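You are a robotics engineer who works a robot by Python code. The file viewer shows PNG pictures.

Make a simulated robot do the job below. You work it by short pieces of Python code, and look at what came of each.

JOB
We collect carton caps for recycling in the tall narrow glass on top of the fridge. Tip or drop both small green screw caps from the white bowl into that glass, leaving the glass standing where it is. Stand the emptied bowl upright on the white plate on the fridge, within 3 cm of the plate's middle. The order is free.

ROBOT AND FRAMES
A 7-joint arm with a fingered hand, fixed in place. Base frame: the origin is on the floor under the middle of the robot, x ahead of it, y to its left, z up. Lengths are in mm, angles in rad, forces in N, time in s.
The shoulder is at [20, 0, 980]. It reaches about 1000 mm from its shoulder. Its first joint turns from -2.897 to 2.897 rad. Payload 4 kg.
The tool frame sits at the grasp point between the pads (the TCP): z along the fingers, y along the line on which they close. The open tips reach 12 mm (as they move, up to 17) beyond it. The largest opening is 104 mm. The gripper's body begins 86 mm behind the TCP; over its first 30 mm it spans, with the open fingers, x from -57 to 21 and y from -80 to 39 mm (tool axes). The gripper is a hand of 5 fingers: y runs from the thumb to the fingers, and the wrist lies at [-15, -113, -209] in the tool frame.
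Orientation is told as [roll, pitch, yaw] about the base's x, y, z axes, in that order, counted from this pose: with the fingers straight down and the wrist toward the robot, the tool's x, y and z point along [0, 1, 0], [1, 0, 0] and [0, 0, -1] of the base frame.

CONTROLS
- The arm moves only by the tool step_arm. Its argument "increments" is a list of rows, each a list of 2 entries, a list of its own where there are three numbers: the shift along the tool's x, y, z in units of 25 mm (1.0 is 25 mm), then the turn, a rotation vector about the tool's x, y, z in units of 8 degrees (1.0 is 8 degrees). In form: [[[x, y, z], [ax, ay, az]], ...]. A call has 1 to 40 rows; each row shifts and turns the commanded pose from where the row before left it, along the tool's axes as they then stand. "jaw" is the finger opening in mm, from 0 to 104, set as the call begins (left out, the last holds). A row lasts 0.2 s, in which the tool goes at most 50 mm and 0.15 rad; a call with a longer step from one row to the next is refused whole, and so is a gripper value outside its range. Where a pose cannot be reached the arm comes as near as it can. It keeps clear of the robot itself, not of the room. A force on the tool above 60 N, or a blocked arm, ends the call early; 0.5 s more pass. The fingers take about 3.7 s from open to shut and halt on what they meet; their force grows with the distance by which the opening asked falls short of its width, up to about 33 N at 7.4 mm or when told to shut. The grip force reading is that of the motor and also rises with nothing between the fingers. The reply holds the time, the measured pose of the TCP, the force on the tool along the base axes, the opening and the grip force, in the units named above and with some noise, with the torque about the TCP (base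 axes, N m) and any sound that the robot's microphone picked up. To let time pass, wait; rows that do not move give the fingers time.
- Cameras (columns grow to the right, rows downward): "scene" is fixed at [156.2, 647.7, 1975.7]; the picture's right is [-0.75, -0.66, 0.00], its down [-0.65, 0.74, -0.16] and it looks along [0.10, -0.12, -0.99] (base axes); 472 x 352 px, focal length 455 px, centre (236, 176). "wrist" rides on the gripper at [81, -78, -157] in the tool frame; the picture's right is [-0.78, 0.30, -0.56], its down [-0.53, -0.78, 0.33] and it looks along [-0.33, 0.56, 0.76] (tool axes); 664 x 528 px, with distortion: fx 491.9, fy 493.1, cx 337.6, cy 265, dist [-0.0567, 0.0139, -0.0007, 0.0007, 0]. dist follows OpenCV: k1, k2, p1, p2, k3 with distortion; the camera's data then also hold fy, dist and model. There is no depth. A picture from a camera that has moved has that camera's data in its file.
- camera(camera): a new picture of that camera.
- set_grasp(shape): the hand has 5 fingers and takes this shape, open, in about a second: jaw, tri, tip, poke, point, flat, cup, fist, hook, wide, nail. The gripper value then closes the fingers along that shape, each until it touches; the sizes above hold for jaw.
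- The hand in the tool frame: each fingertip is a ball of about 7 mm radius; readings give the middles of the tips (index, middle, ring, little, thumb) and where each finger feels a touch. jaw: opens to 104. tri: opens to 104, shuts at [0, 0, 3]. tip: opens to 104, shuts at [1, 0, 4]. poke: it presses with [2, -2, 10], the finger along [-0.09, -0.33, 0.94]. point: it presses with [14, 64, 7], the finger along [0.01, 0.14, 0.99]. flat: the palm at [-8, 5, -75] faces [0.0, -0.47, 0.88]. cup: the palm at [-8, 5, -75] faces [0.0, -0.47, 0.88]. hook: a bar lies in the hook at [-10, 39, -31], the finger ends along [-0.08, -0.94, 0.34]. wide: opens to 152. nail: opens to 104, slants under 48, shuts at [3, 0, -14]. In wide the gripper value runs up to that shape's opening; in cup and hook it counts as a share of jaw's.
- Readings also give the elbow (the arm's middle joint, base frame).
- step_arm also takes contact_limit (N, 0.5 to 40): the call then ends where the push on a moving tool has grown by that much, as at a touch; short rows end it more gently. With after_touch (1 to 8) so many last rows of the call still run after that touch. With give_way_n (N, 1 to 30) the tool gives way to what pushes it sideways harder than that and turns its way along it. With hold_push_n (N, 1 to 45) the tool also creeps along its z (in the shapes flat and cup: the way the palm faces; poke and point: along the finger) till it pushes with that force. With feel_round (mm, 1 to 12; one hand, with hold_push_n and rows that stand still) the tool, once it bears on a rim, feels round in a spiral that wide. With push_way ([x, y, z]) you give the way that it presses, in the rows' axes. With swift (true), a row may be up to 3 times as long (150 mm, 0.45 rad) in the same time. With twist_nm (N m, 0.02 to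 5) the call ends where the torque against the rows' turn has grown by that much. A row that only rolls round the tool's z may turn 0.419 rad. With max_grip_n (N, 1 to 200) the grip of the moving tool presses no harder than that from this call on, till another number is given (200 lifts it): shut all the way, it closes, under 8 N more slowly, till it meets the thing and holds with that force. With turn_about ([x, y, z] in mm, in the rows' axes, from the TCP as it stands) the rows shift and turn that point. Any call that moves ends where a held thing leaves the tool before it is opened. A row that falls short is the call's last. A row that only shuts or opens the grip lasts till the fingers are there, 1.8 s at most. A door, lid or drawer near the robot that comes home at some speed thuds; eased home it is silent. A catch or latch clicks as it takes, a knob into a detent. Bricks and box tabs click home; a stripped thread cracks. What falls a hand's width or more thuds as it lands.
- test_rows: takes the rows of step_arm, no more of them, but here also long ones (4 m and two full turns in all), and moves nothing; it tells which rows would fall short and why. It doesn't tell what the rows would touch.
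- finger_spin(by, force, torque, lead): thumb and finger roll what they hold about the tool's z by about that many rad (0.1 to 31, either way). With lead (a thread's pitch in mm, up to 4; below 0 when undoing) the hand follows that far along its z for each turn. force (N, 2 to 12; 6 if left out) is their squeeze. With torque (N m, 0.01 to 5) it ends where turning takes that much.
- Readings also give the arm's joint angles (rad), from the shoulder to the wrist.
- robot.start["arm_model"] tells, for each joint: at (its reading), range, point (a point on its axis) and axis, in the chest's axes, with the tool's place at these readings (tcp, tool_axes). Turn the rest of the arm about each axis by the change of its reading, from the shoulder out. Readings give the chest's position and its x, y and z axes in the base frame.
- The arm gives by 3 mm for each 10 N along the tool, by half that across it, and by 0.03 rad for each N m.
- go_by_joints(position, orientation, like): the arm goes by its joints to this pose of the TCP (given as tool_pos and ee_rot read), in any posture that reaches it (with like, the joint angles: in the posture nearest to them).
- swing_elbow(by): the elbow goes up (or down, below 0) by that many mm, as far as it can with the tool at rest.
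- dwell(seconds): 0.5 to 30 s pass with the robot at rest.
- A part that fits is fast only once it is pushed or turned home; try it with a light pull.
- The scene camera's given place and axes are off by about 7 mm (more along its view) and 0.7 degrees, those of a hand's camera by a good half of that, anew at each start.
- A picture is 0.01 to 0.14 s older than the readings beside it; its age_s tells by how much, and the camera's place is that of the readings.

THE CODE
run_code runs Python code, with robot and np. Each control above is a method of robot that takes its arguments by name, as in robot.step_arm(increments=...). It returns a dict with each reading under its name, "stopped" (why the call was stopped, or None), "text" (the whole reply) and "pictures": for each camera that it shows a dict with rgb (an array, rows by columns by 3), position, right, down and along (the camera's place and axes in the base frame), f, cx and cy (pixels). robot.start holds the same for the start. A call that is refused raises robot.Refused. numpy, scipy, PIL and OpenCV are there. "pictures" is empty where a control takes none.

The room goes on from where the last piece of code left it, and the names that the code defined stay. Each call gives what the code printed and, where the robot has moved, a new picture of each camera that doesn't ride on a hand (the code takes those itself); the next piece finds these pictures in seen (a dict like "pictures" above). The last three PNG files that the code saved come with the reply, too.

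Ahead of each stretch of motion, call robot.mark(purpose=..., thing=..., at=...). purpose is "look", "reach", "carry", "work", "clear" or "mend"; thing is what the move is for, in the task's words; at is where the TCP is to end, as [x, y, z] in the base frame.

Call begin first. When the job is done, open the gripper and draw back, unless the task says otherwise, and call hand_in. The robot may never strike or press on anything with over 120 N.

Request:
begin()

```text
The code runs in /workdir/runs/start0.
t: 0.0
tool_pos: [235.8, 264.5, 1259.6]
ee_rot: [0.0, 0.001, 0.0]
force: [0.1, -0.5, 0.1]
wrist_torque: [0.01, -0.01, 0.01]
width: 103.5
gripper_force: 0.0
shape: jaw
fingertips: [[6.1, 57.7, 3.6], [-10.8, 59.3, 4.3], [-27.9, 58.7, -0.7], [-43.3, 56.6, -19.0], [-0.7, -58.6, 1.8]]
joint angles: [-0.33, -0.316, 0.564, 1.494, -0.328, 1.501, 0.86]
elbow: [-90.6, -36.4, 1342.0]
chest position: [-0.6, -0.1, 980.1]
chest axes: [[1.0, 0.0, 0.0], [0.0, 1.0, 0.0], [0.0, 0.0, 1.0]]
at 0 s; pictures: scene
```

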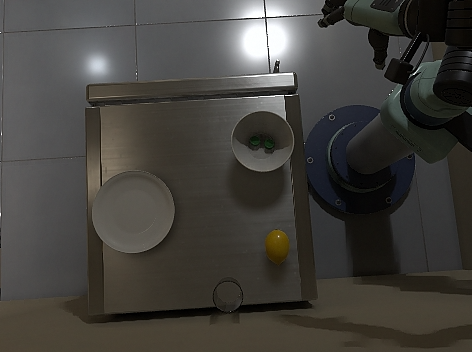

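```python
import numpy as np, cv2
from PIL import Image
print({k:v for k,v in robot.start.items() if k not in('pictures',)})
s=robot.camera(camera='scene'); w=robot.camera(camera='wrist')
ps=s['pictures']['scene']; pw=w['pictures']['wrist']
print({k:v for k,v in ps.items() if k!='rgb'}); print({k:v for k,v in pw.items() if k!='rgb'})
def save(a,name,sc=1,gamma=1):
    a=(255*(np.asarray(a)/255.)**gamma).astype(np.uint8)
    Image.fromarray(cv2.resize(a,None,fx=sc,fy=sc,interpolation=cv2.INTER_CUBIC)).save(name)
save(ps['rgb'],'s.png',3,0.6); save(pw['rgb'],'w.png',1.5,0.7)
```

```text
{'stopped': None, 'text': 't: 0.0\ntool_pos: [235.8, 264.5, 1259.6]\nee_rot: [0.0, 0.001, 0.0]\nforce: [0.1, -0.5, 0.1]\nwrist_torque: [0.01, -0.01, 0.01]\nwidth: 103.5\ngripper_force: 0.0\nshape: jaw\nfingertips: [[6.1, 57.7, 3.6], [-10.8, 59.3, 4.3], [-27.9, 58.7, -0.7], [-43.3, 56.6, -19.0], [-0.7, -58.6, 1.8]]\njoint angles: [-0.33, -0.316, 0.564, 1.494, -0.328, 1.501, 0.86]\nelbow: [-90.6, -36.4, 1342.0]\nchest position: [-0.6, -0.1, 980.1]\nchest axes: [[1.0, 0.0, 0.0], [0.0, 1.0, 0.0], [0.0, 0.0, 1.0]]', 't': 0.0, 'tool_pos': [235.8, 264.5, 1259.6], 'ee_rot': [0.0, 0.001, 0.0], 'force': [0.1, -0.5, 0.1], 'wrist_torque': [0.01, -0.01, 0.01], 'width': 103.5, 'gripper_force': 0.0, 'shape': 'jaw', 'fingertips': [[6.1, 57.7, 3.6], [-10.8, 59.3, 4.3], [-27.9, 58.7, -0.7], [-43.3, 56.6, -19.0], [-0.7, -58.6, 1.8]], 'joint angles': [-0.33, -0.316, 0.564, 1.494, -0.328, 1.501, 0.86], 'elbow': [-90.6, -36.4, 1342.0], 'chest position': [-0.6, -0.1, 980.1], 'chest axes': [[1.0, 0.0, 0.0], [0.0, 1.0, 0.0], [0.0, 0.0, 1.0]], 'arm_model': {'at': [-0.32987, -0.31643, 0.56444, 1.4933, -0.32777, 1.50081, 0.86027], 'range': [[-2.86234, 2.86234], [-1.46608, 2.05949], [-2.56563, 2.56563], [0.03491, 2.6529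], [-2.86234, 2.86234], [-2.00713, 2.00713], [-3.00197, 3.00197]], 'point': [[20.0, 0.0, -190.0], [20.0, 0.0, 0.0], [-13.6, -11.5, 108.3], [-91.8, -38.3, 361.1], [-23.5, 53.6, 402.0], [121.6, 249.0, 488.7], [163.7, 249.0, 432.8]], 'axis': [[0.0, 0.0, -1.0], [-0.324, 0.9461, 0.0], [-0.2943, -0.1008, 0.9504], [-0.7547, 0.6346, -0.1664], [0.5617, 0.7562, 0.3357], [-0.6054, 0.6522, -0.4561], [0.6018, 0.0001, -0.7987]], 'slides': [False, False, False, False, False, False, False], 'tcp': [235.1, 264.1, 279.5], 'tool_axes': [[-0.0001, 1.0, 0.0001], [1.0, 0.0001, -0.0001], [-0.0001, 0.0001, -1.0]]}}
{'position': array([ 156.2,  647.7, 1975.7]), 'right': array([-0.7514, -0.6599,  0.    ]), 'down': array([-0.6517,  0.7422, -0.1563]), 'along': array([ 0.1031, -0.1175, -0.9877]), 'f': 454.6, 'cx': 236.0, 'cy': 176.0, 'age_s': 0.075}
{'position': array([ 156.6,  346.1, 1416.1]), 'right': array([ 0.2973, -0.7753,  0.5573]), 'down': array([-0.7763, -0.5361, -0.3317]), 'along': array([ 0.556 , -0.334 , -0.7611]), 'f': 491.9, 'cx': 337.6, 'cy': 265.0, 'fy': 493.1, 'dist': array([-0.0567,  0.0139, -0.0007,  0.0007,  0.    ]), 'model': 'radial', 'age_s': 0.08}
at 0 s; pictures: s.png, w.png
```

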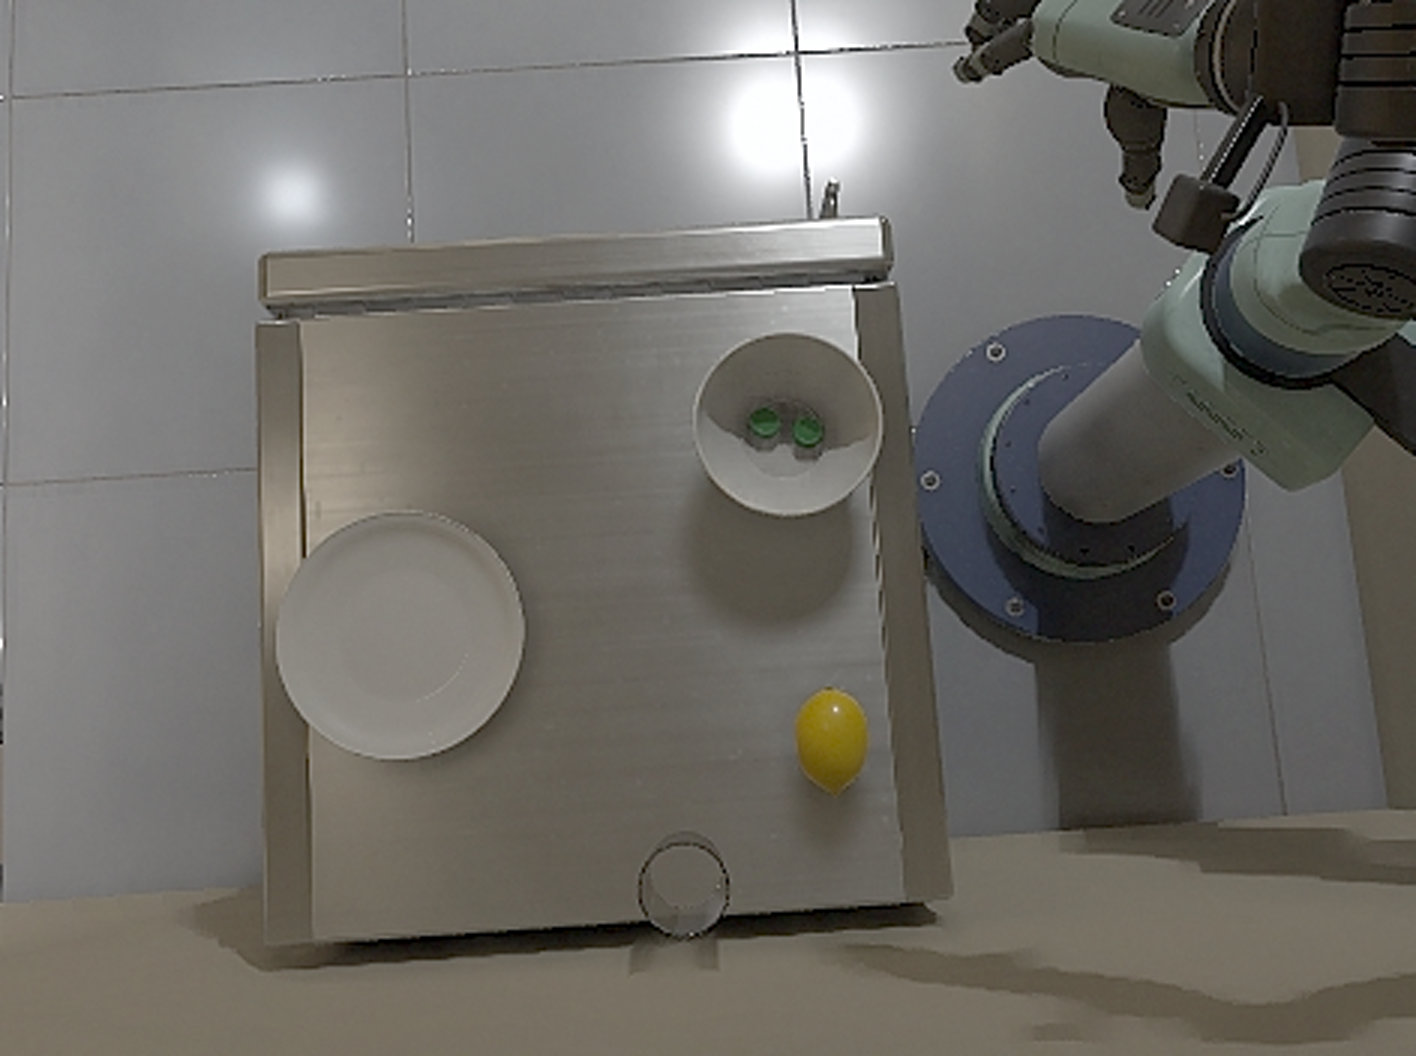

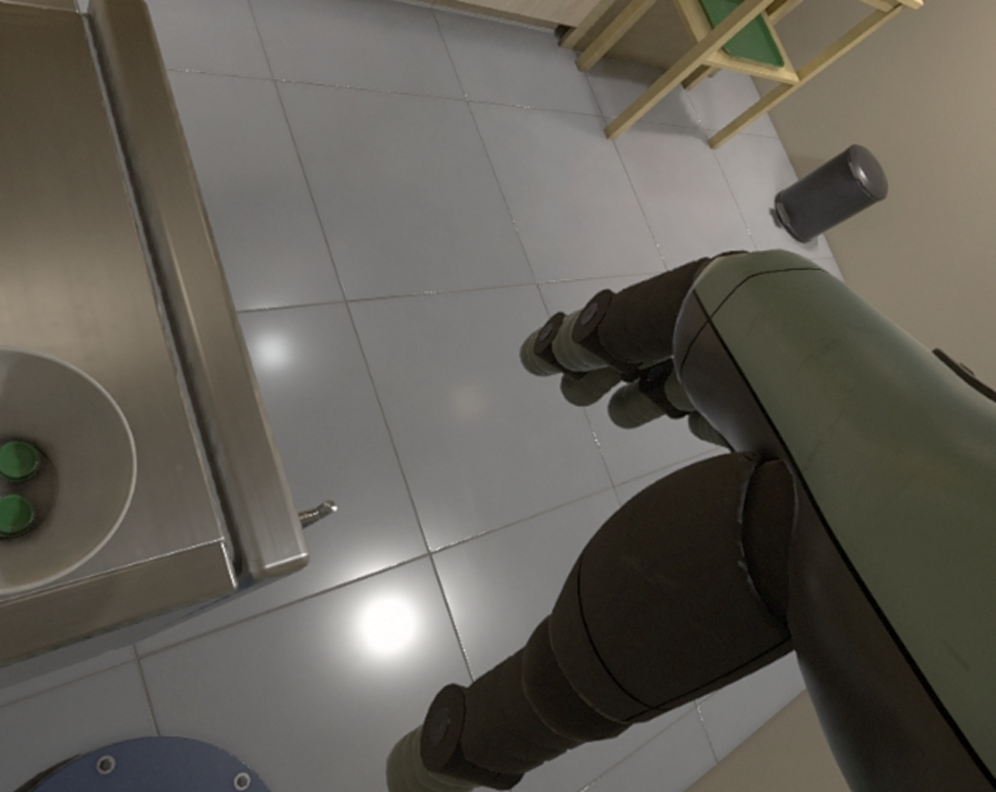

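```python
def ray(p,u,v):
    if 'dist' in p:
        K=np.array([[p['f'],0,p['cx']],[0,p['fy'],p['cy']],[0,0,1]])
        x,y=cv2.undistortPoints(np.array([[[u,v]]],float),K,np.array(p['dist']))[0,0]
    else: x,y=(u-p['cx'])/p['f'],(v-p['cy'])/p['f']
    d=x*p['right']+y*p['down']+p['along']; return np.array(p['position']),d/np.linalg.norm(d)
def proj(p,X):
    X=np.atleast_2d(X)-p['position']; c=np.stack([X@p['right'],X@p['down'],X@p['along']],1)
    K=np.array([[p['f'],0,p['cx']],[0,p.get('fy',p['f']),p['cy']],[0,0,1]])
    return cv2.projectPoints(c,np.zeros(3),np.zeros(3),K,np.array(p.get('dist',np.zeros(5))))[0][:,0]
def onz(p,u,v,z):
    o,d=ray(p,u,v); return o+d*(z-o[2])/d[2]
def tri(rs):
    A=np.zeros((3,3));b=np.zeros(3)
    for o,d in rs:
        M=np.eye(3)-np.outer(d,d);A+=M;b+=M@o
    X=np.linalg.solve(A,b); return X,[np.linalg.norm(np.cross(X-o,d)) for o,d in rs]
np.set_printoptions(precision=3,suppress=True,linewidth=150)
S=lambda u,v:((u+.5)/3-.5,(v+.5)/3-.5)
W=lambda u,v:((u+.5)/1.5-.5,(v+.5)/1.5-.5)
ps0,pw0=ps,pw
for n,a,b in [('cap1',(764,421),(17,459)),('cap2',(808,432),(12,514)),('door',(888,217),(306,556)),('body',(893,283),(235,586)),('inner',(853,287),(221,541)),('handle',(833,184),(332,506)),('tile',(797,50),(429,553)),('tile2',(407,73),(345,300)),('bolt',(996,351),(242,779))]:
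    print(n,tri([ray(ps,*S(*a)),ray(pw,*W(*b))]))
def crop(p,x0,y0,x1,y1,name,sc,gamma=.7):
    save(p['rgb'][y0:y1,x0:x1],name,sc,gamma)
acc=np.mean([robot.camera(camera='scene')['pictures']['scene']['rgb'].astype(float) for i in range(8)],0)
psm=dict(ps,rgb=acc)
crop(psm,220,100,310,190,'a.png',10); crop(psm,195,260,265,330,'b.png',12); crop(pw,0,220,220,440,'c.png',4)
```

```text
cap1 (array([296.386, 416.073, 857.752]), [np.float64(2.5387732537403216), np.float64(2.5387732537402807)])
cap2 (array([263.29 , 398.435, 857.839]), [np.float64(1.6035277326363866), np.float64(1.6035277326364208)])
door (array([335.942, 207.206, 848.168]), [np.float64(2.9862240553167467), np.float64(2.9862240553167547)])
body (array([296.277, 242.102, 827.23 ]), [np.float64(3.128970814399442), np.float64(3.1289708143995396)])
inner (array([320.415, 268.545, 829.37 ]), [np.float64(2.6557325556763094), np.float64(2.655732555676316)])
handle (array([404.551, 192.704, 789.984]), [np.float64(2.0188518452309117), np.float64(2.0188518452308286)])
tile (array([ 806.333, -314.604, -175.405]), [np.float64(7.752183402430916), np.float64(7.752183402430987)])
tile2 (array([1216.868,  174.835,  -73.119]), [np.float64(9.372088813944634), np.float64(9.37208881394439)])
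bolt (array([207.223, -38.817,  95.018]), [np.float64(7.367366725610887), np.float64(7.367366725610935)])
at 0 s; pictures: a.png, b.png, c.png
```

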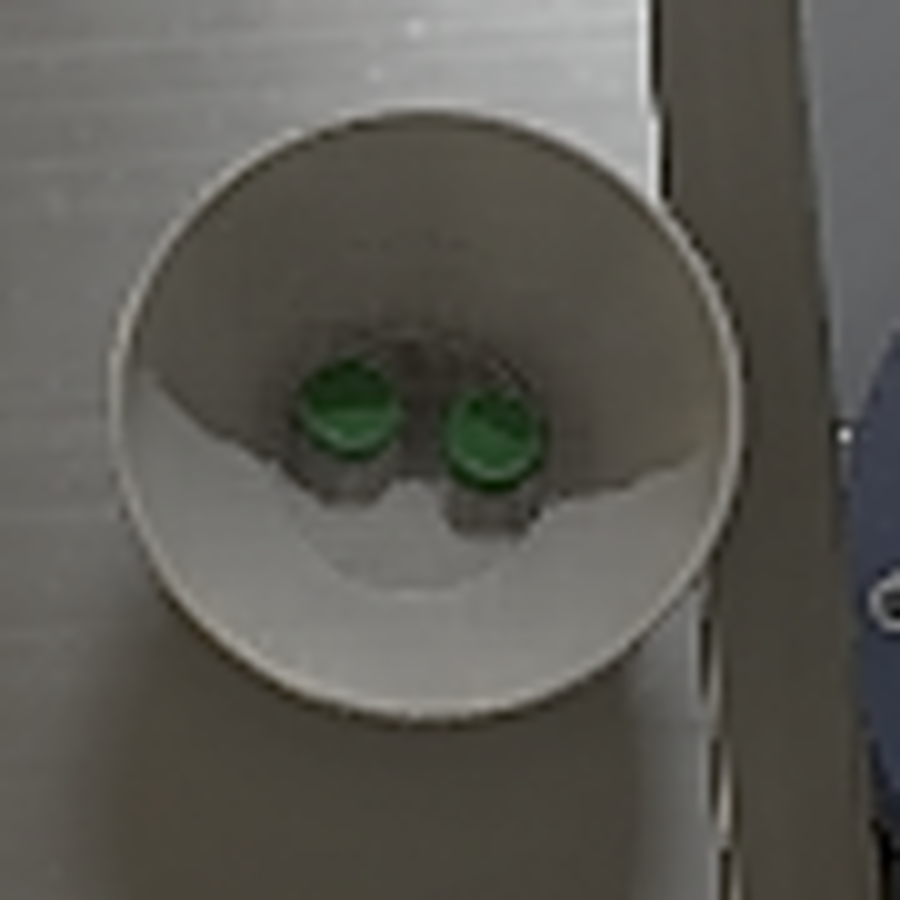

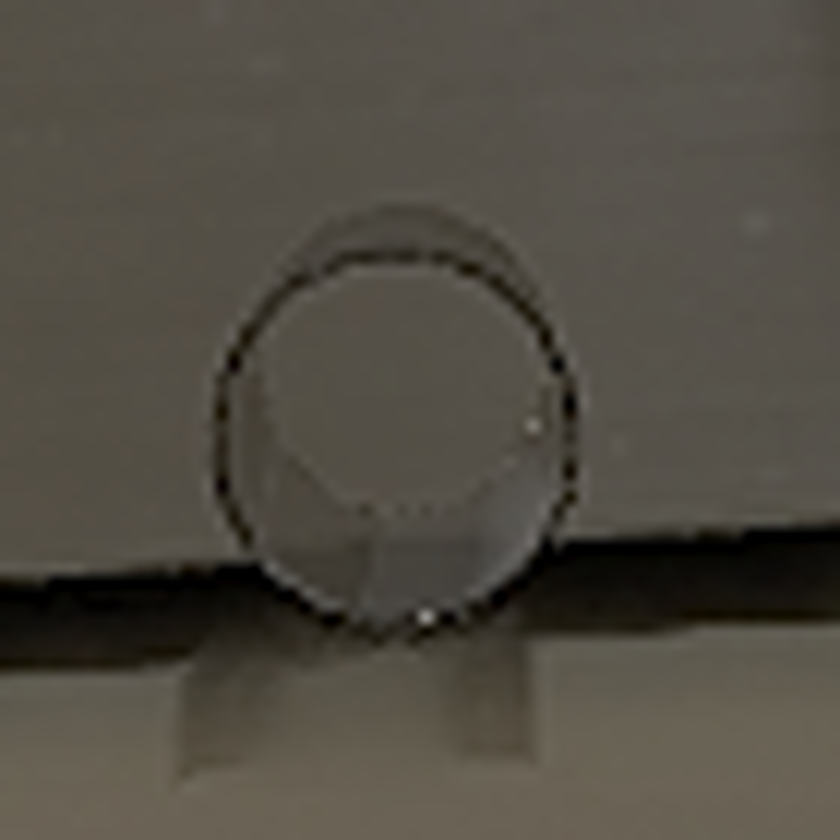

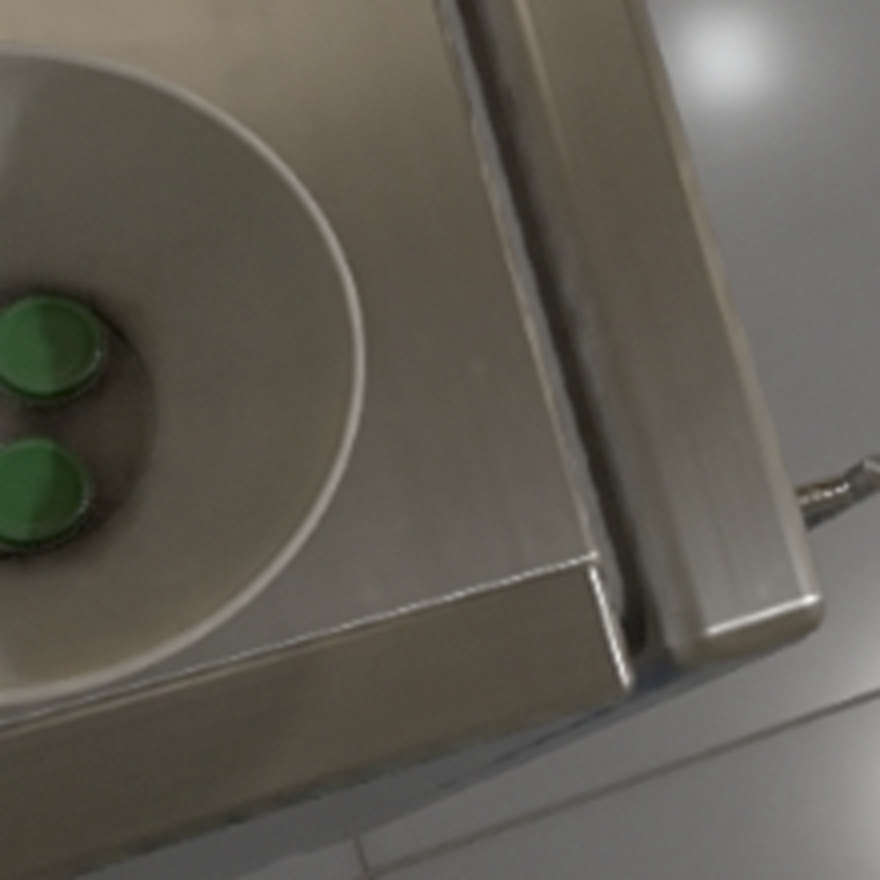

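```python
from scipy.spatial.transform import Rotation as Rot, Slerp
for n,uv,z in [('wallL',(0,903),0),('wallL2',(262,886),0),('wallR',(955,838),0),('wallR2',(1416,808),0),('backL',(265,945),845),('backR',(953,897),845),('frontL',(257,322),845),('frontR',(893,283),845),
  ('plate',(400,635),865),('plateL',(276,635),865),('plateR',(525,635),865),('bowl',(788,425),915),('bowlL',(693,425),915),('bowlR',(883,425),915),('glassbot',(685,870),845),('glasstop',(684,891),1010),('gL',(638,891),1010),('gR',(730,891),1010),('lemon',(832,740),875),('wall2',(1388,808),0),('wall2b',(1290,130),0)]:
    print(n,onz(ps0,*S(*uv),z))
R0=np.array([[0,1,0],[1,0,0],[0,0,-1.]]).T
def Rof(rpy): return Rot.from_euler('xyz',rpy).as_matrix()@R0
def rpyof(R): return Rot.from_matrix(R@R0.T).as_euler('xyz')
def Ryaw(deg,tx=0,ty=0):
    return Rof([0,0,np.radians(deg)])@Rot.from_rotvec(np.radians([tx,ty,0])).as_matrix()
cur=dict(p=np.array(robot.start['tool_pos']),R=Rof(robot.start['ee_rot']))
def rows_from(poses,p=None,R=None):
    p=cur['p'] if p is None else p; R=cur['R'] if R is None else R
    rows=[]
    for q,Q in poses:
        rows.append([(R.T@(q-p)/25).tolist(),(np.degrees(Rot.from_matrix(R.T@Q).as_rotvec())/8).tolist()]); p,R=q,Q
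    return rows
def test(poses):
    print(robot.test_rows(increments=rows_from([(np.array(a,float),b) for a,b in poses]))['text'])
test([([265,400,1050],Ryaw(115)),([265,400,860],Ryaw(115)),([265,400,1060],Ryaw(115)),([110,735,1040],Ryaw(105))])
```

```text
wallL [ 760.114 1470.329    0.   ]
wallL2 [ 499.599 1210.619    0.   ]
wallR [-191.573  515.674    0.   ]
wallR2 [-657.1     51.393    0.   ]
backL [ 318.851 1001.236  845.   ]
backR [-71.269 608.952 845.   ]
frontL [685.261 634.277 845.   ]
frontR [296.757 246.556 845.   ]
plate [403.584 747.347 865.   ]
plateL [479.477 813.999 865.   ]
plateR [327.078 680.158 865.   ]
bowl [274.981 416.898 915.   ]
bowlL [331.877 466.866 915.   ]
bowlR [218.084 366.93  915.   ]
glassbot [104.855 735.455 845.   ]
glasstop [ 103.551  733.652 1010.   ]
gL [ 127.332  754.537 1010.   ]
gR [  79.771  712.767 1010.   ]
lemon [ 84.955 580.055 875.   ]
wall2 [-627.209   77.644    0.   ]
wall2b [ 100.947 -643.82    -0.   ]
every row is in reach
fingertips at the last pose, as now bent (base frame): [[89.0, 789.0, 1037.0], [105.0, 794.0, 1036.0], [121.0, 799.0, 1040.0], [136.0, 801.0, 1059.0], [125.0, 678.0, 1038.0]]
at 0 s; pictures: scene
```

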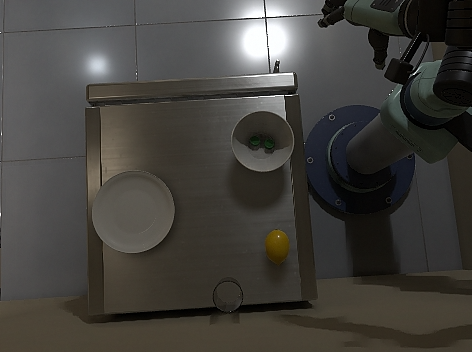

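```python
robot.mark(purpose='reach',thing='green screw cap in the white bowl',at=[263,398,858])
r=robot.set_grasp(shape='tip'); print(r['text'])
def shot(cam,n=4):
    ps=[robot.camera(camera=cam)['pictures'][cam] for i in range(n)]
    p=dict(ps[-1]); p['rgb']=np.mean([q['rgb'].astype(float) for q in ps],0)
    for k in('position','right','down','along'): p[k]=np.mean([q[k] for q in ps],0)
    return p
s1=shot('scene');w1=shot('wrist')
crop(s1,290,0,472,110,'a.png',6,.5); save(w1['rgb'],'w.png',1.5,.6)
```

```text
t: 0.9
tool_pos: [235.7, 264.5, 1259.6]
ee_rot: [0.0, 0.001, 0.0]
force: [-0.5, -0.7, -0.7]
wrist_torque: [0.02, 0.02, 0.01]
width: 103.4
gripper_force: 0.1
shape: tip
fingertips: [[0.3, 57.8, 3.0], [-9.4, -1.7, -43.6], [-24.7, -8.0, -50.0], [-36.3, -8.6, -55.7], [-0.7, -58.6, 1.8]]
joint angles: [-0.33, -0.316, 0.565, 1.494, -0.328, 1.501, 0.86]
elbow: [-90.6, -36.4, 1342.0]
chest position: [-0.6, -0.1, 980.1]
chest axes: [[1.0, 0.0, 0.0], [0.0, 1.0, 0.0], [0.0, 0.0, 1.0]]
at 1 s; pictures: scene, a.png, w.png
```

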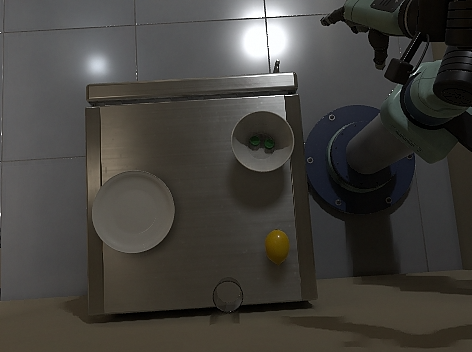

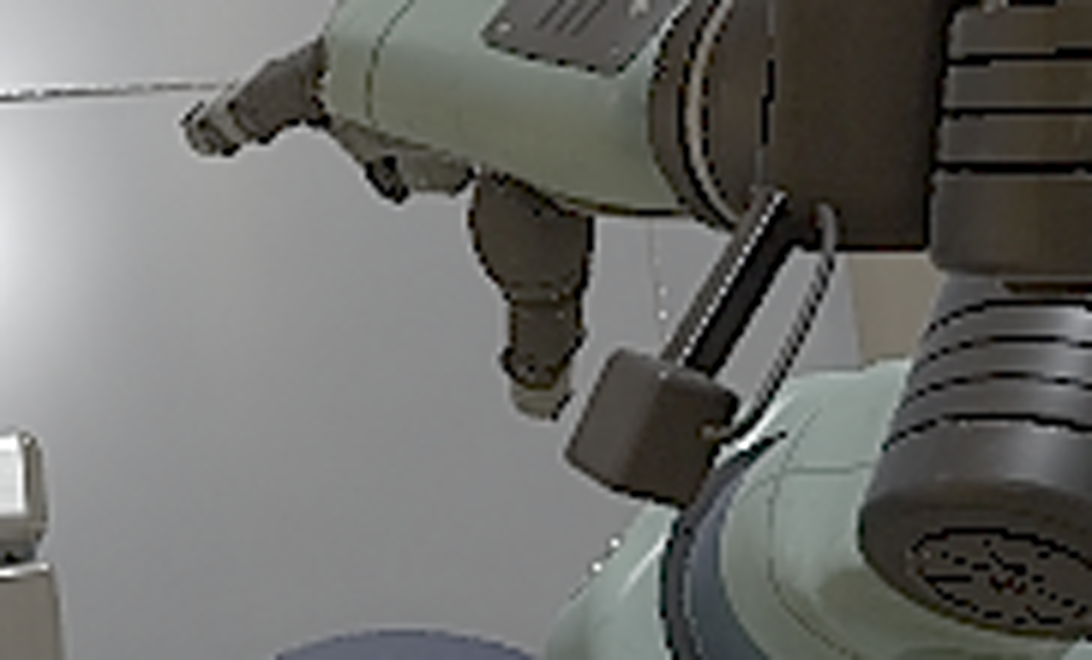

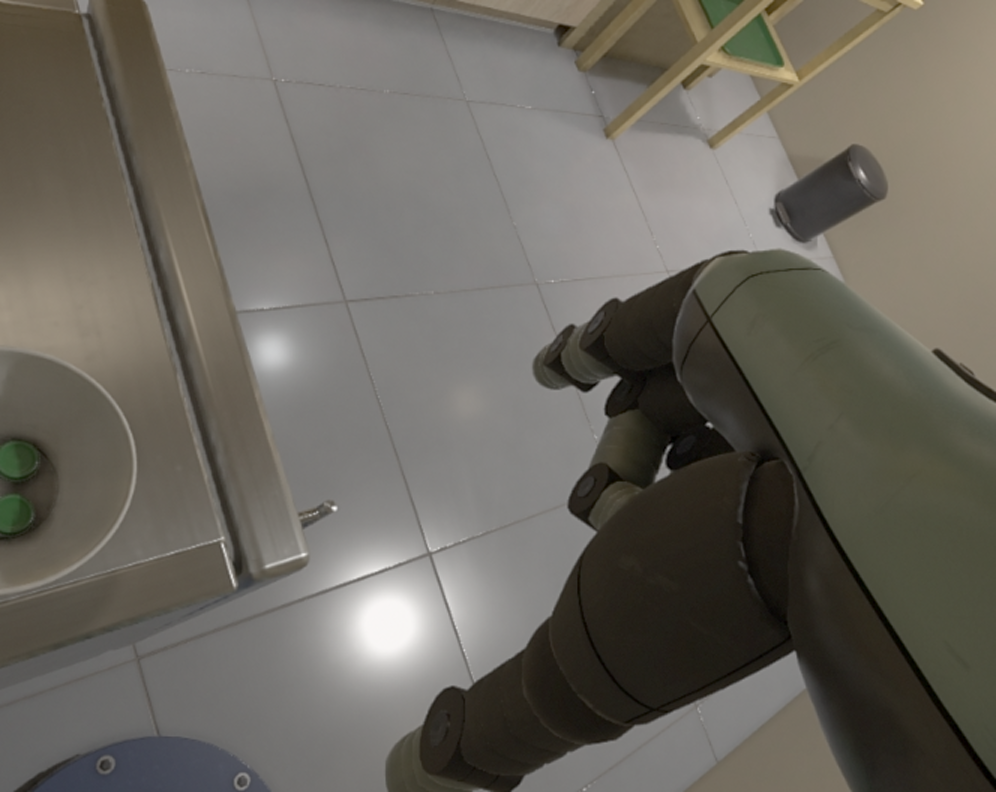

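```python
def plan(wps,v=35,w=0.13,ramp=3,blend=0):
    P=[cur['p']]+[np.array(a,float) for a,b in wps]; Q=[cur['R']]+[b for a,b in wps]
    d=[max(np.linalg.norm(P[i+1]-P[i])/v,np.linalg.norm(Rot.from_matrix(Q[i].T@Q[i+1]).as_rotvec())/w,1e-3) for i in range(len(P)-1)]
    T=np.r_[0,np.cumsum(d)]; P=np.array(P); sl=Slerp(T,Rot.from_matrix(np.array(Q)))
    n=1
    while True:
        sp=np.array([min(1,(i+1)/(ramp+1),(n-i)/(ramp+1)) for i in range(n)])
        if sp.sum()>=T[-1]: break
        n+=1
    ts=np.clip(np.cumsum(sp)/sp.sum()*T[-1],0,T[-1]); out=[]
    for t in ts:
        h=min(blend,t,T[-1]-t); tt=np.clip(np.linspace(t-h,t+h,15),0,T[-1])
        out.append((np.array([np.interp(tt,T,P[:,k]).mean() for k in range(3)]),sl(tt).mean().as_matrix()))
    return out
def show(r):
    print(r['text'])
def go(wps,v=35,w=0.13,ramp=3,blend=0,**kw):
    poses=plan(wps,v,w,ramp,blend); rows=rows_from(poses); print(len(rows),'rows')
    r=robot.step_arm(increments=rows,**kw); show(r)
    if r['stopped'] or 'hold_push_n' in kw or 'give_way_n' in kw: cur['p']=np.array(r['tool_pos']);cur['R']=Rof(r['ee_rot'])
    else: cur['p'],cur['R']=poses[-1]
    return r
r=go([([263,390,1120],Ryaw(115))],jaw=38)
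w2=shot('wrist'); r2=r; save(w2['rgb'],'w.png',2,.7)
```

```text
19 rows
t: 5.2
tool_pos: [261.2, 390.8, 1120.0]
ee_rot: [-0.002, -0.002, 2.003]
force: [-0.1, -0.3, 0.5]
wrist_torque: [0.01, 0.0, -0.01]
width: 39.9
gripper_force: 0.1
shape: tip
fingertips: [[0.5, 26.9, 4.1], [-9.5, -3.7, -47.6], [-25.0, -6.5, -55.7], [-35.7, -7.3, -62.4], [0.4, -27.1, 2.4]]
joint angles: [-0.738, 0.11, 0.035, 1.536, 0.625, 1.307, -1.342]
elbow: [52.0, 27.3, 1357.1]
joints allow a turn about the tool's z of: [3.142, -1.222]
chest position: [-0.6, -0.1, 980.1]
chest axes: [[1.0, 0.0, 0.0], [0.0, 1.0, 0.0], [0.0, 0.0, 1.0]]
at 5 s; pictures: scene, w.png
```

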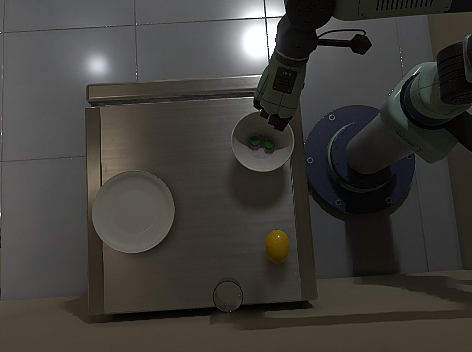

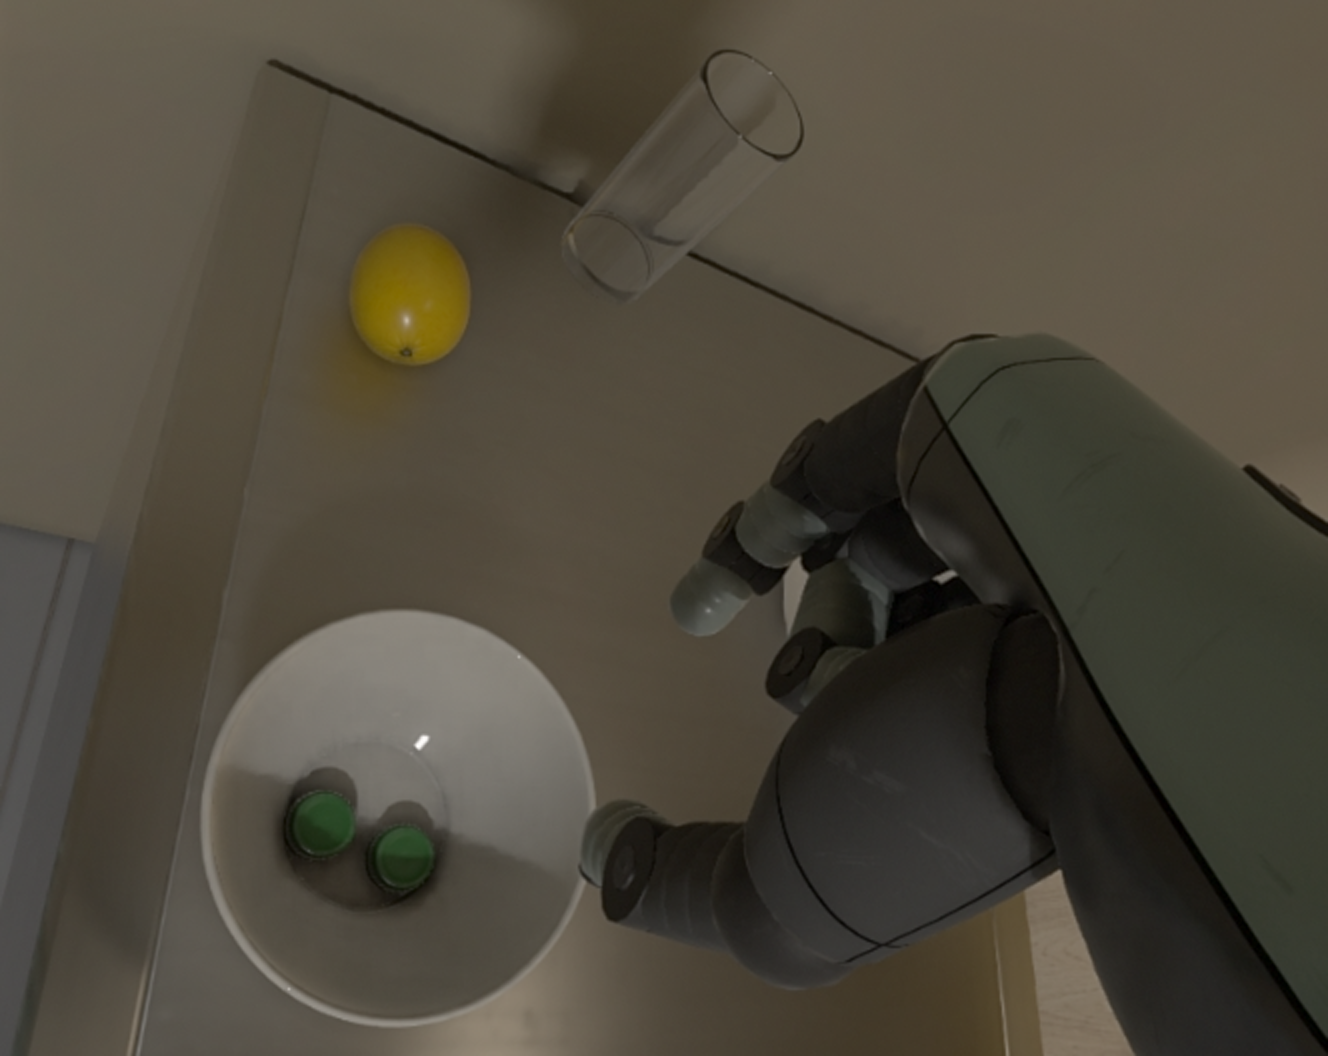

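```python
s2=shot('scene')
crop(w2,90,295,340,525,'a.png',5,.7); crop(w2,265,10,415,160,'b.png',7,.7); crop(w2,130,360,240,470,'c.png',10,.6)
def toolpts(r,pts):
    return np.array(r['tool_pos'])+np.atleast_2d(pts)@Rof(r['ee_rot']).T
print(proj(w2,toolpts(r2,r2['fingertips']))*2)
```

```text
[[ 693.502  607.603]
 [ 872.403  709.273]
 [ 975.084  761.28 ]
 [1053.862  790.049]
 [ 613.809  849.499]]
at 5 s; pictures: a.png, b.png, c.png
```

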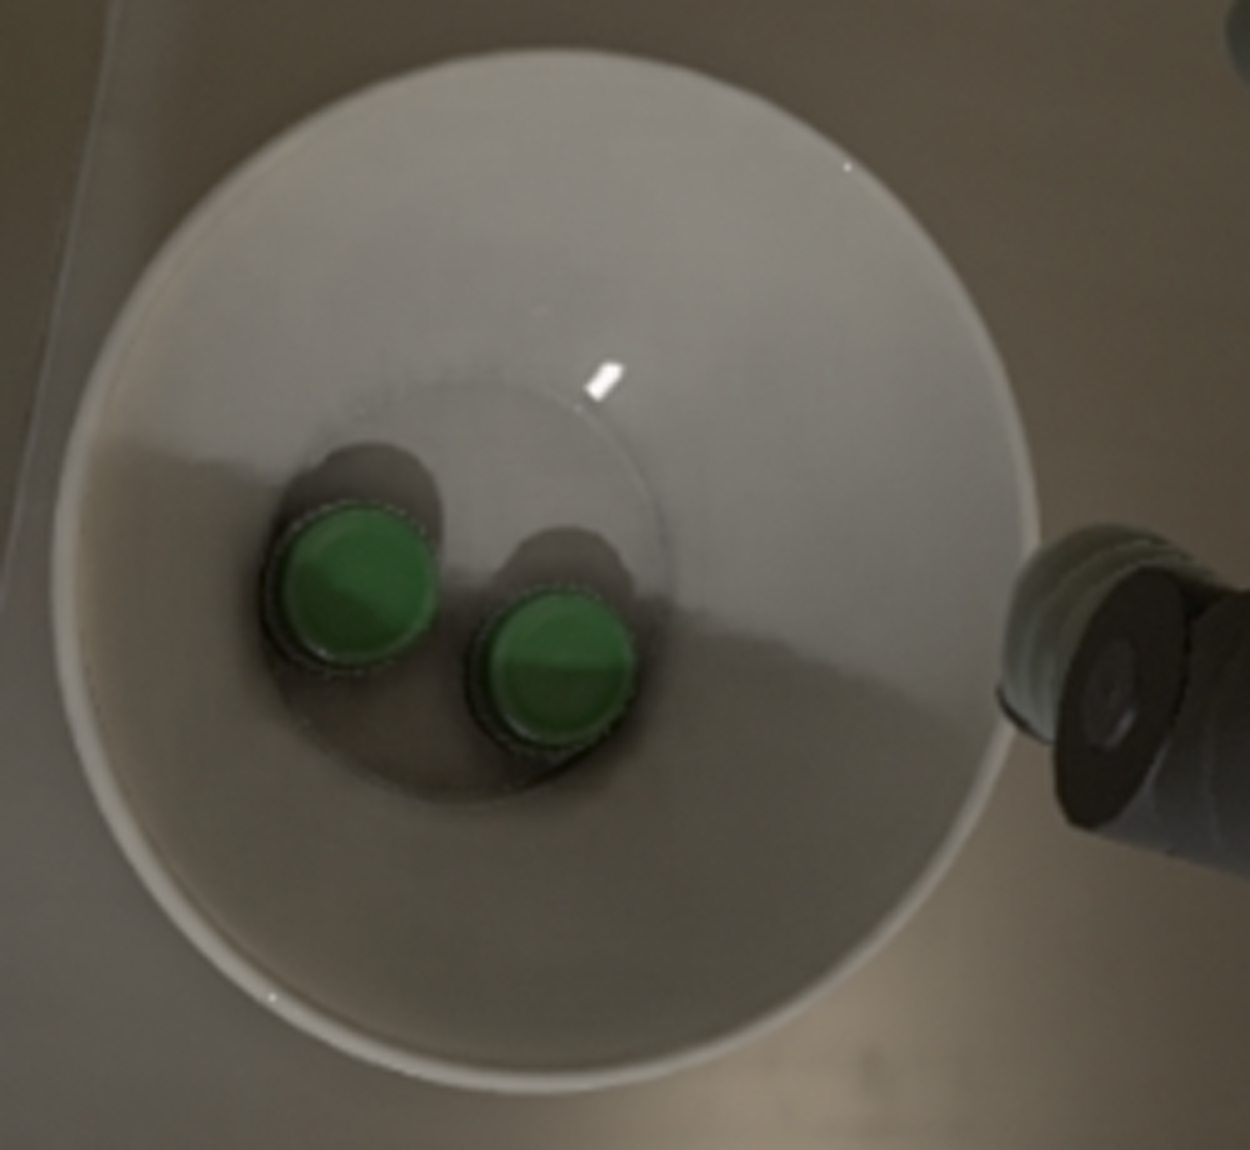

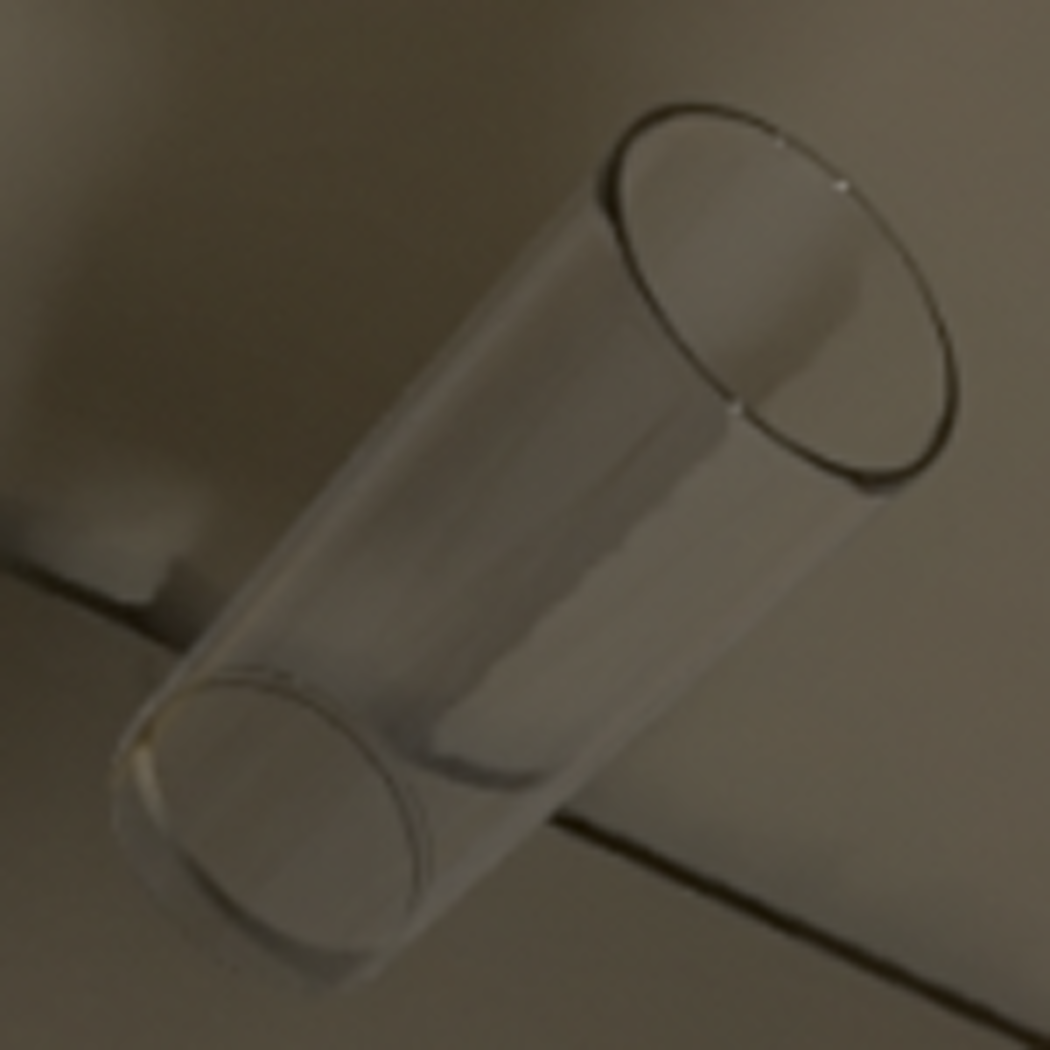

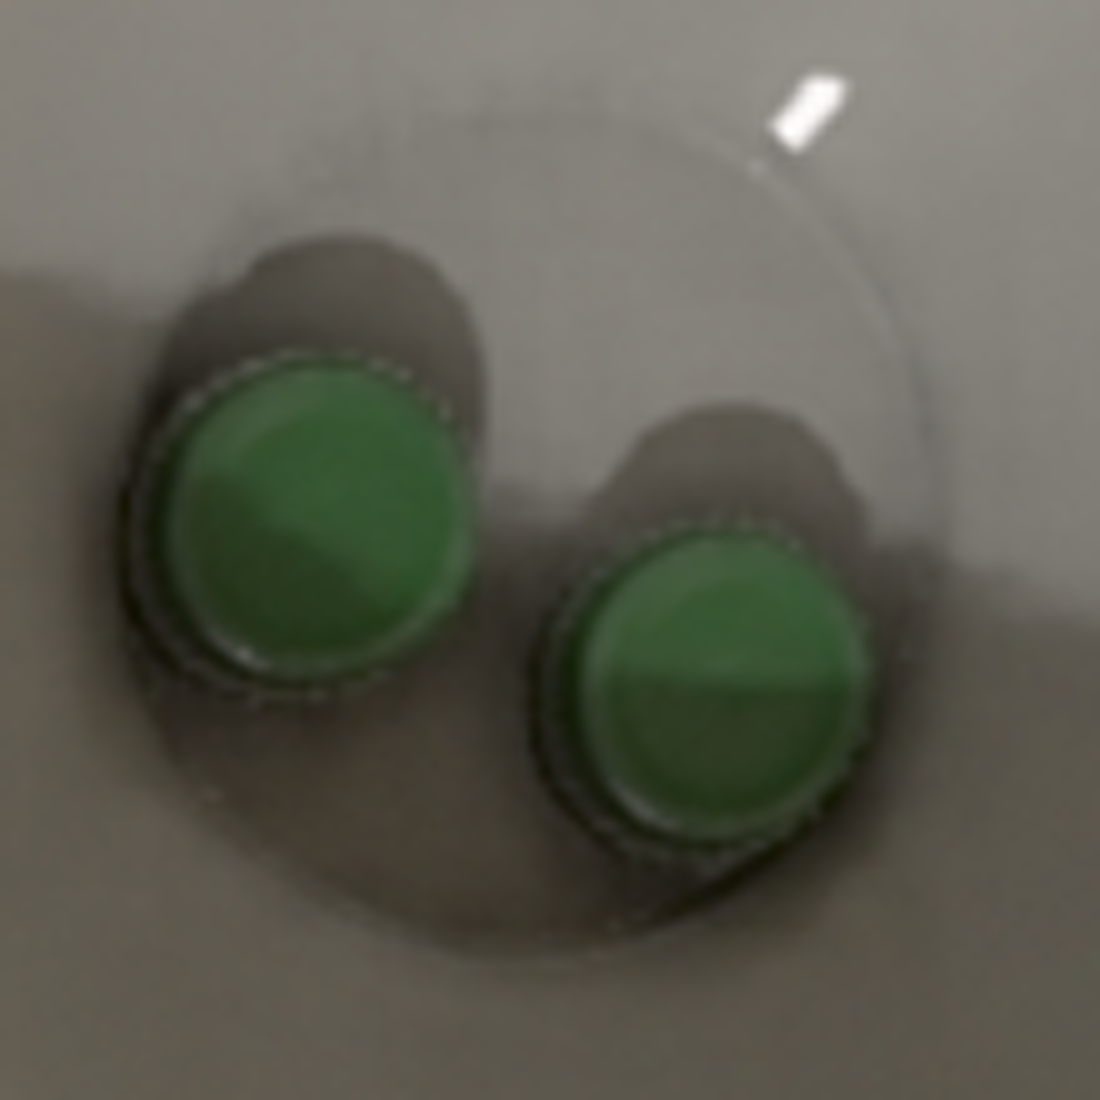

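```python
from scipy.optimize import least_squares
from scipy.ndimage import map_coordinates, gaussian_filter
def C(x0,y0,sc,pts): return (np.array(pts,float).reshape(-1,2)+.5)/sc-.5+[x0,y0]
def adj(p,e):
    M=np.stack([p['right'],p['down'],p['along']],1); U,_,V=np.linalg.svd(M); M=U@V
    q=dict(p); q['position']=p['position']+M@e[:3]; M=M@Rot.from_rotvec(np.radians(e[3:6])).as_matrix()
    q['right'],q['down'],q['along']=M.T; return q
def circ(c,r,n=180):
    a=np.linspace(0,2*np.pi,n,endpoint=False); return np.array(c)+r*np.stack([np.cos(a),np.sin(a),0*a],1)
def cdist(p,c,r,uv):
    q=proj(p,circ(c,r,120)); t=np.roll(q,-1,0)-np.roll(q,1,0); t/=np.linalg.norm(t,axis=1)[:,None]
    i=np.argmin(((uv[:,None]-q[None])**2).sum(2),1); d=uv-q[i]; return d[:,0]*t[i,1]-d[:,1]*t[i,0]
pics={'s':psm,'w0':w1,'w2':w2}
PT={'cap1':[296,416,858],'cap2':[263,398,858],'door':[336,207,848],'body':[296,242,840],'inner':[320,268,840],'backR':[-71,609,845],'backRi':[-45,635,845],'stem':[115,550,875]}
CI={'rim':[275,417,915,75],'floor':[275,417,850,33],'gtop':[104,734,1000,31],'gbot':[104,734,845,30]}
po=[('cap1','s',C(220,100,10,[350,408])),('cap2','s',C(220,100,10,[494,438])),('cap1','w0',C(0,220,4,[48,346])),('cap2','w0',C(0,220,4,[36,490])),
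 ('cap1','w2',C(130,360,10,[725,685])),('cap2','w2',C(130,360,10,[320,520])),
 ('body','s',C(0,0,3,[893,283])),('body','w0',C(0,220,4,[630,690])),('inner','s',C(0,0,3,[853,287])),('inner','w0',C(0,220,4,[594,556])),
 ('backR','s',C(0,0,3,[953,897])),('backR','w2',C(0,0,2,[266,63])),('backRi','s',C(0,0,3,[906,901])),('backRi','w2',C(0,0,2,[330,93])),('stem','s',C(0,0,3,[829,689])),('stem','w2',C(0,0,2,[406,352]))]
co=[('rim','w2',C(90,295,5,[(550,47),(300,120),(130,285),(52,570),(100,820),(270,1012),(540,1094),(800,1008),(960,830),(1035,490),(950,270),(800,122)])),
 ('rim','s',C(220,100,10,[(425,106),(108,400),(745,420),(430,720),(200,195),(650,195),(205,630),(650,635)])),
 ('rim','w0',C(0,220,4,[(20,42),(150,73),(290,170),(366,360),(320,530),(180,660),(20,705)])),
 ('floor','w2',C(130,360,10,[(540,112),(760,165),(890,320),(940,520),(760,880),(540,955),(330,895),(160,720),(118,560)])),
 ('floor','w0',C(0,220,4,[(158,410),(140,345),(140,480),(80,540)])),('floor','s',C(220,100,10,[(415,592),(330,565),(500,560),(410,338)])),
 ('gtop','w2',C(265,10,7,[(690,105),(630,135),(610,200),(655,305),(737,408),(870,482),(935,450),(954,380),(915,270),(840,185),(780,140)])),
 ('gtop','s',C(195,260,12,[(400,256),(218,440),(574,440),(400,634),(270,312),(525,312),(270,570),(525,575)])),
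 ('gbot','w2',C(265,10,7,[(112,810),(140,880),(220,955),(320,992)])),('gbot','s',C(195,260,12,[(400,203),(320,230),(490,235)]))]
# known points: fingertips
ft1=toolpts(dict(tool_pos=[235.7,264.5,1259.6],ee_rot=[0,.001,0]),[[0.3,57.8,3.0],[-0.7,-58.6,1.8]])
ft2=toolpts(r2,r2['fingertips'])
ko=[(ft1[0],'s',C(290,0,6,[207,133]),1),(ft1[1],'s',C(290,0,6,[541,393]),1),(ft2[0],'w2',C(0,0,2,[701,606]),2),(ft1[0],'w0',C(0,0,1.5,[552,370]),2)]
def BA(verbose=True):
    pn=[k for k in PT if any(o[0]==k for o in po)]; cn=list(CI); wn=[k for k in pics if k[0]=='w']
    x0=np.r_[np.zeros(12+6*len(wn)),np.ravel([PT[k] for k in pn]),np.ravel([CI[k] for k in cn])]
    def un(x):
        cams={k:adj(p,x[:6] if k[0]=='s' else x[6:12]+x[12+6*wn.index(k):18+6*wn.index(k)]) for k,p in pics.items()}
        o=12+6*len(wn); P=dict(zip(pn,x[o:o+3*len(pn)].reshape(-1,3))); Cc=dict(zip(cn,x[o+3*len(pn):].reshape(-1,4))); return cams,P,Cc
    def f(x):
        cams,P,Cc=un(x); r=[x[:12]/[5,5,8,.5,.5,.5,2.5,2.5,4,.3,.3,.3],x[12:12+6*len(wn)]/np.tile([.5,.5,.5,.08,.08,.08],len(wn))]
        for k,c,uv in po: r.append((proj(cams[c],P[k])-uv).ravel()/(.5 if k[:3]=='cap' else 1))
        for k,c,uv in co: r.append(cdist(cams[c],Cc[k][:3],Cc[k][3],uv)/.7)
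        for X,c,uv,s in ko: r.append((proj(cams[c],X)-uv).ravel()/s)
        r+= [(Cc['rim'][:2]-Cc['floor'][:2])/.3,(Cc['gtop'][:2]-Cc['gbot'][:2])/.3]
        r.append((np.array([P[k][2] for k in('body','inner','backR','backRi')])-Cc['gbot'][2])/2)
        return np.concatenate(r)
    so=least_squares(f,x0,loss='soft_l1',diff_step=None,x_scale='jac'); cams,P,Cc=un(so.x); sd=np.sqrt(np.diag(np.linalg.pinv(so.jac.T@so.jac)));_,Ps,Cs=un(sd)
    print('cost',so.cost,len(so.fun),'scene',so.x[:6],'wrist',so.x[6:12])
    for k in P: print(k,P[k],Ps[k])
    for k in Cc: print(k,Cc[k],Cs[k])
    PT.update(P);CI.update(Cc); return so.x[:6],so.x[6:12],cams
es,ew,cams=BA()
```

```text
cost 23.569127023282004 142 scene [-5.231 -2.864  0.654 -0.244  0.48  -0.167] wrist [-0.401  0.348 -1.617  0.127  0.118 -0.24 ]
cap1 [292.921 415.254 862.244] [1.193 1.403 5.834]
cap2 [260.96  397.125 863.792] [0.921 1.223 5.852]
body [288.883 244.698 846.577] [1.685 1.6   6.155]
inner [316.214 271.481 846.809] [1.69  1.481 6.13 ]
backR [-74.868 607.156 846.497] [3.743 3.664 5.927]
backRi [-49.967 632.365 845.749] [3.61  3.957 6.033]
stem [108.918 549.787 881.658] [2.035 3.208 5.927]
rim [272.41  414.166 914.021  75.74 ] [0.903 1.329 4.777 0.873]
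floor [273.185 413.991 856.322  34.617] [1.047 1.35  5.804 0.479]
gtop [100.    733.256 996.889  31.409] [2.284 4.106 4.145 0.416]
gbot [ 99.945 733.251 846.799  30.344] [2.303 4.115 5.82  1.242]
at 5 s; pictures: none, as the robot has not moved
```

```python
robot.mark(purpose='reach',thing='first green screw cap in the white bowl',at=[261,397,867])
r3=go([([261,397,925],Ryaw(142))],v=30)
w3=shot('wrist'); save(w3['rgb'],'w.png',2,.7)
```

```text
10 rows
t: 7.7
tool_pos: [259.9, 397.1, 925.2]
ee_rot: [0.002, -0.003, 2.477]
force: [0.0, 0.7, 0.4]
wrist_torque: [0.0, 0.02, -0.02]
width: 39.9
gripper_force: 0.2
shape: tip
fingertips: [[0.5, 26.9, 4.1], [-9.5, -3.7, -47.6], [-25.0, -6.5, -55.7], [-35.7, -7.3, -62.4], [0.4, -27.1, 2.4]]
joint angles: [-0.721, 0.414, 0.082, 1.695, 0.66, 1.203, -1.977]
elbow: [136.3, 103.6, 1328.2]
joints allow a turn about the tool's z of: [1.222, -2.094]
chest position: [-0.6, -0.1, 980.1]
chest axes: [[1.0, 0.0, 0.0], [0.0, 1.0, 0.0], [0.0, 0.0, 1.0]]
at 8 s; pictures: scene, w.png
```

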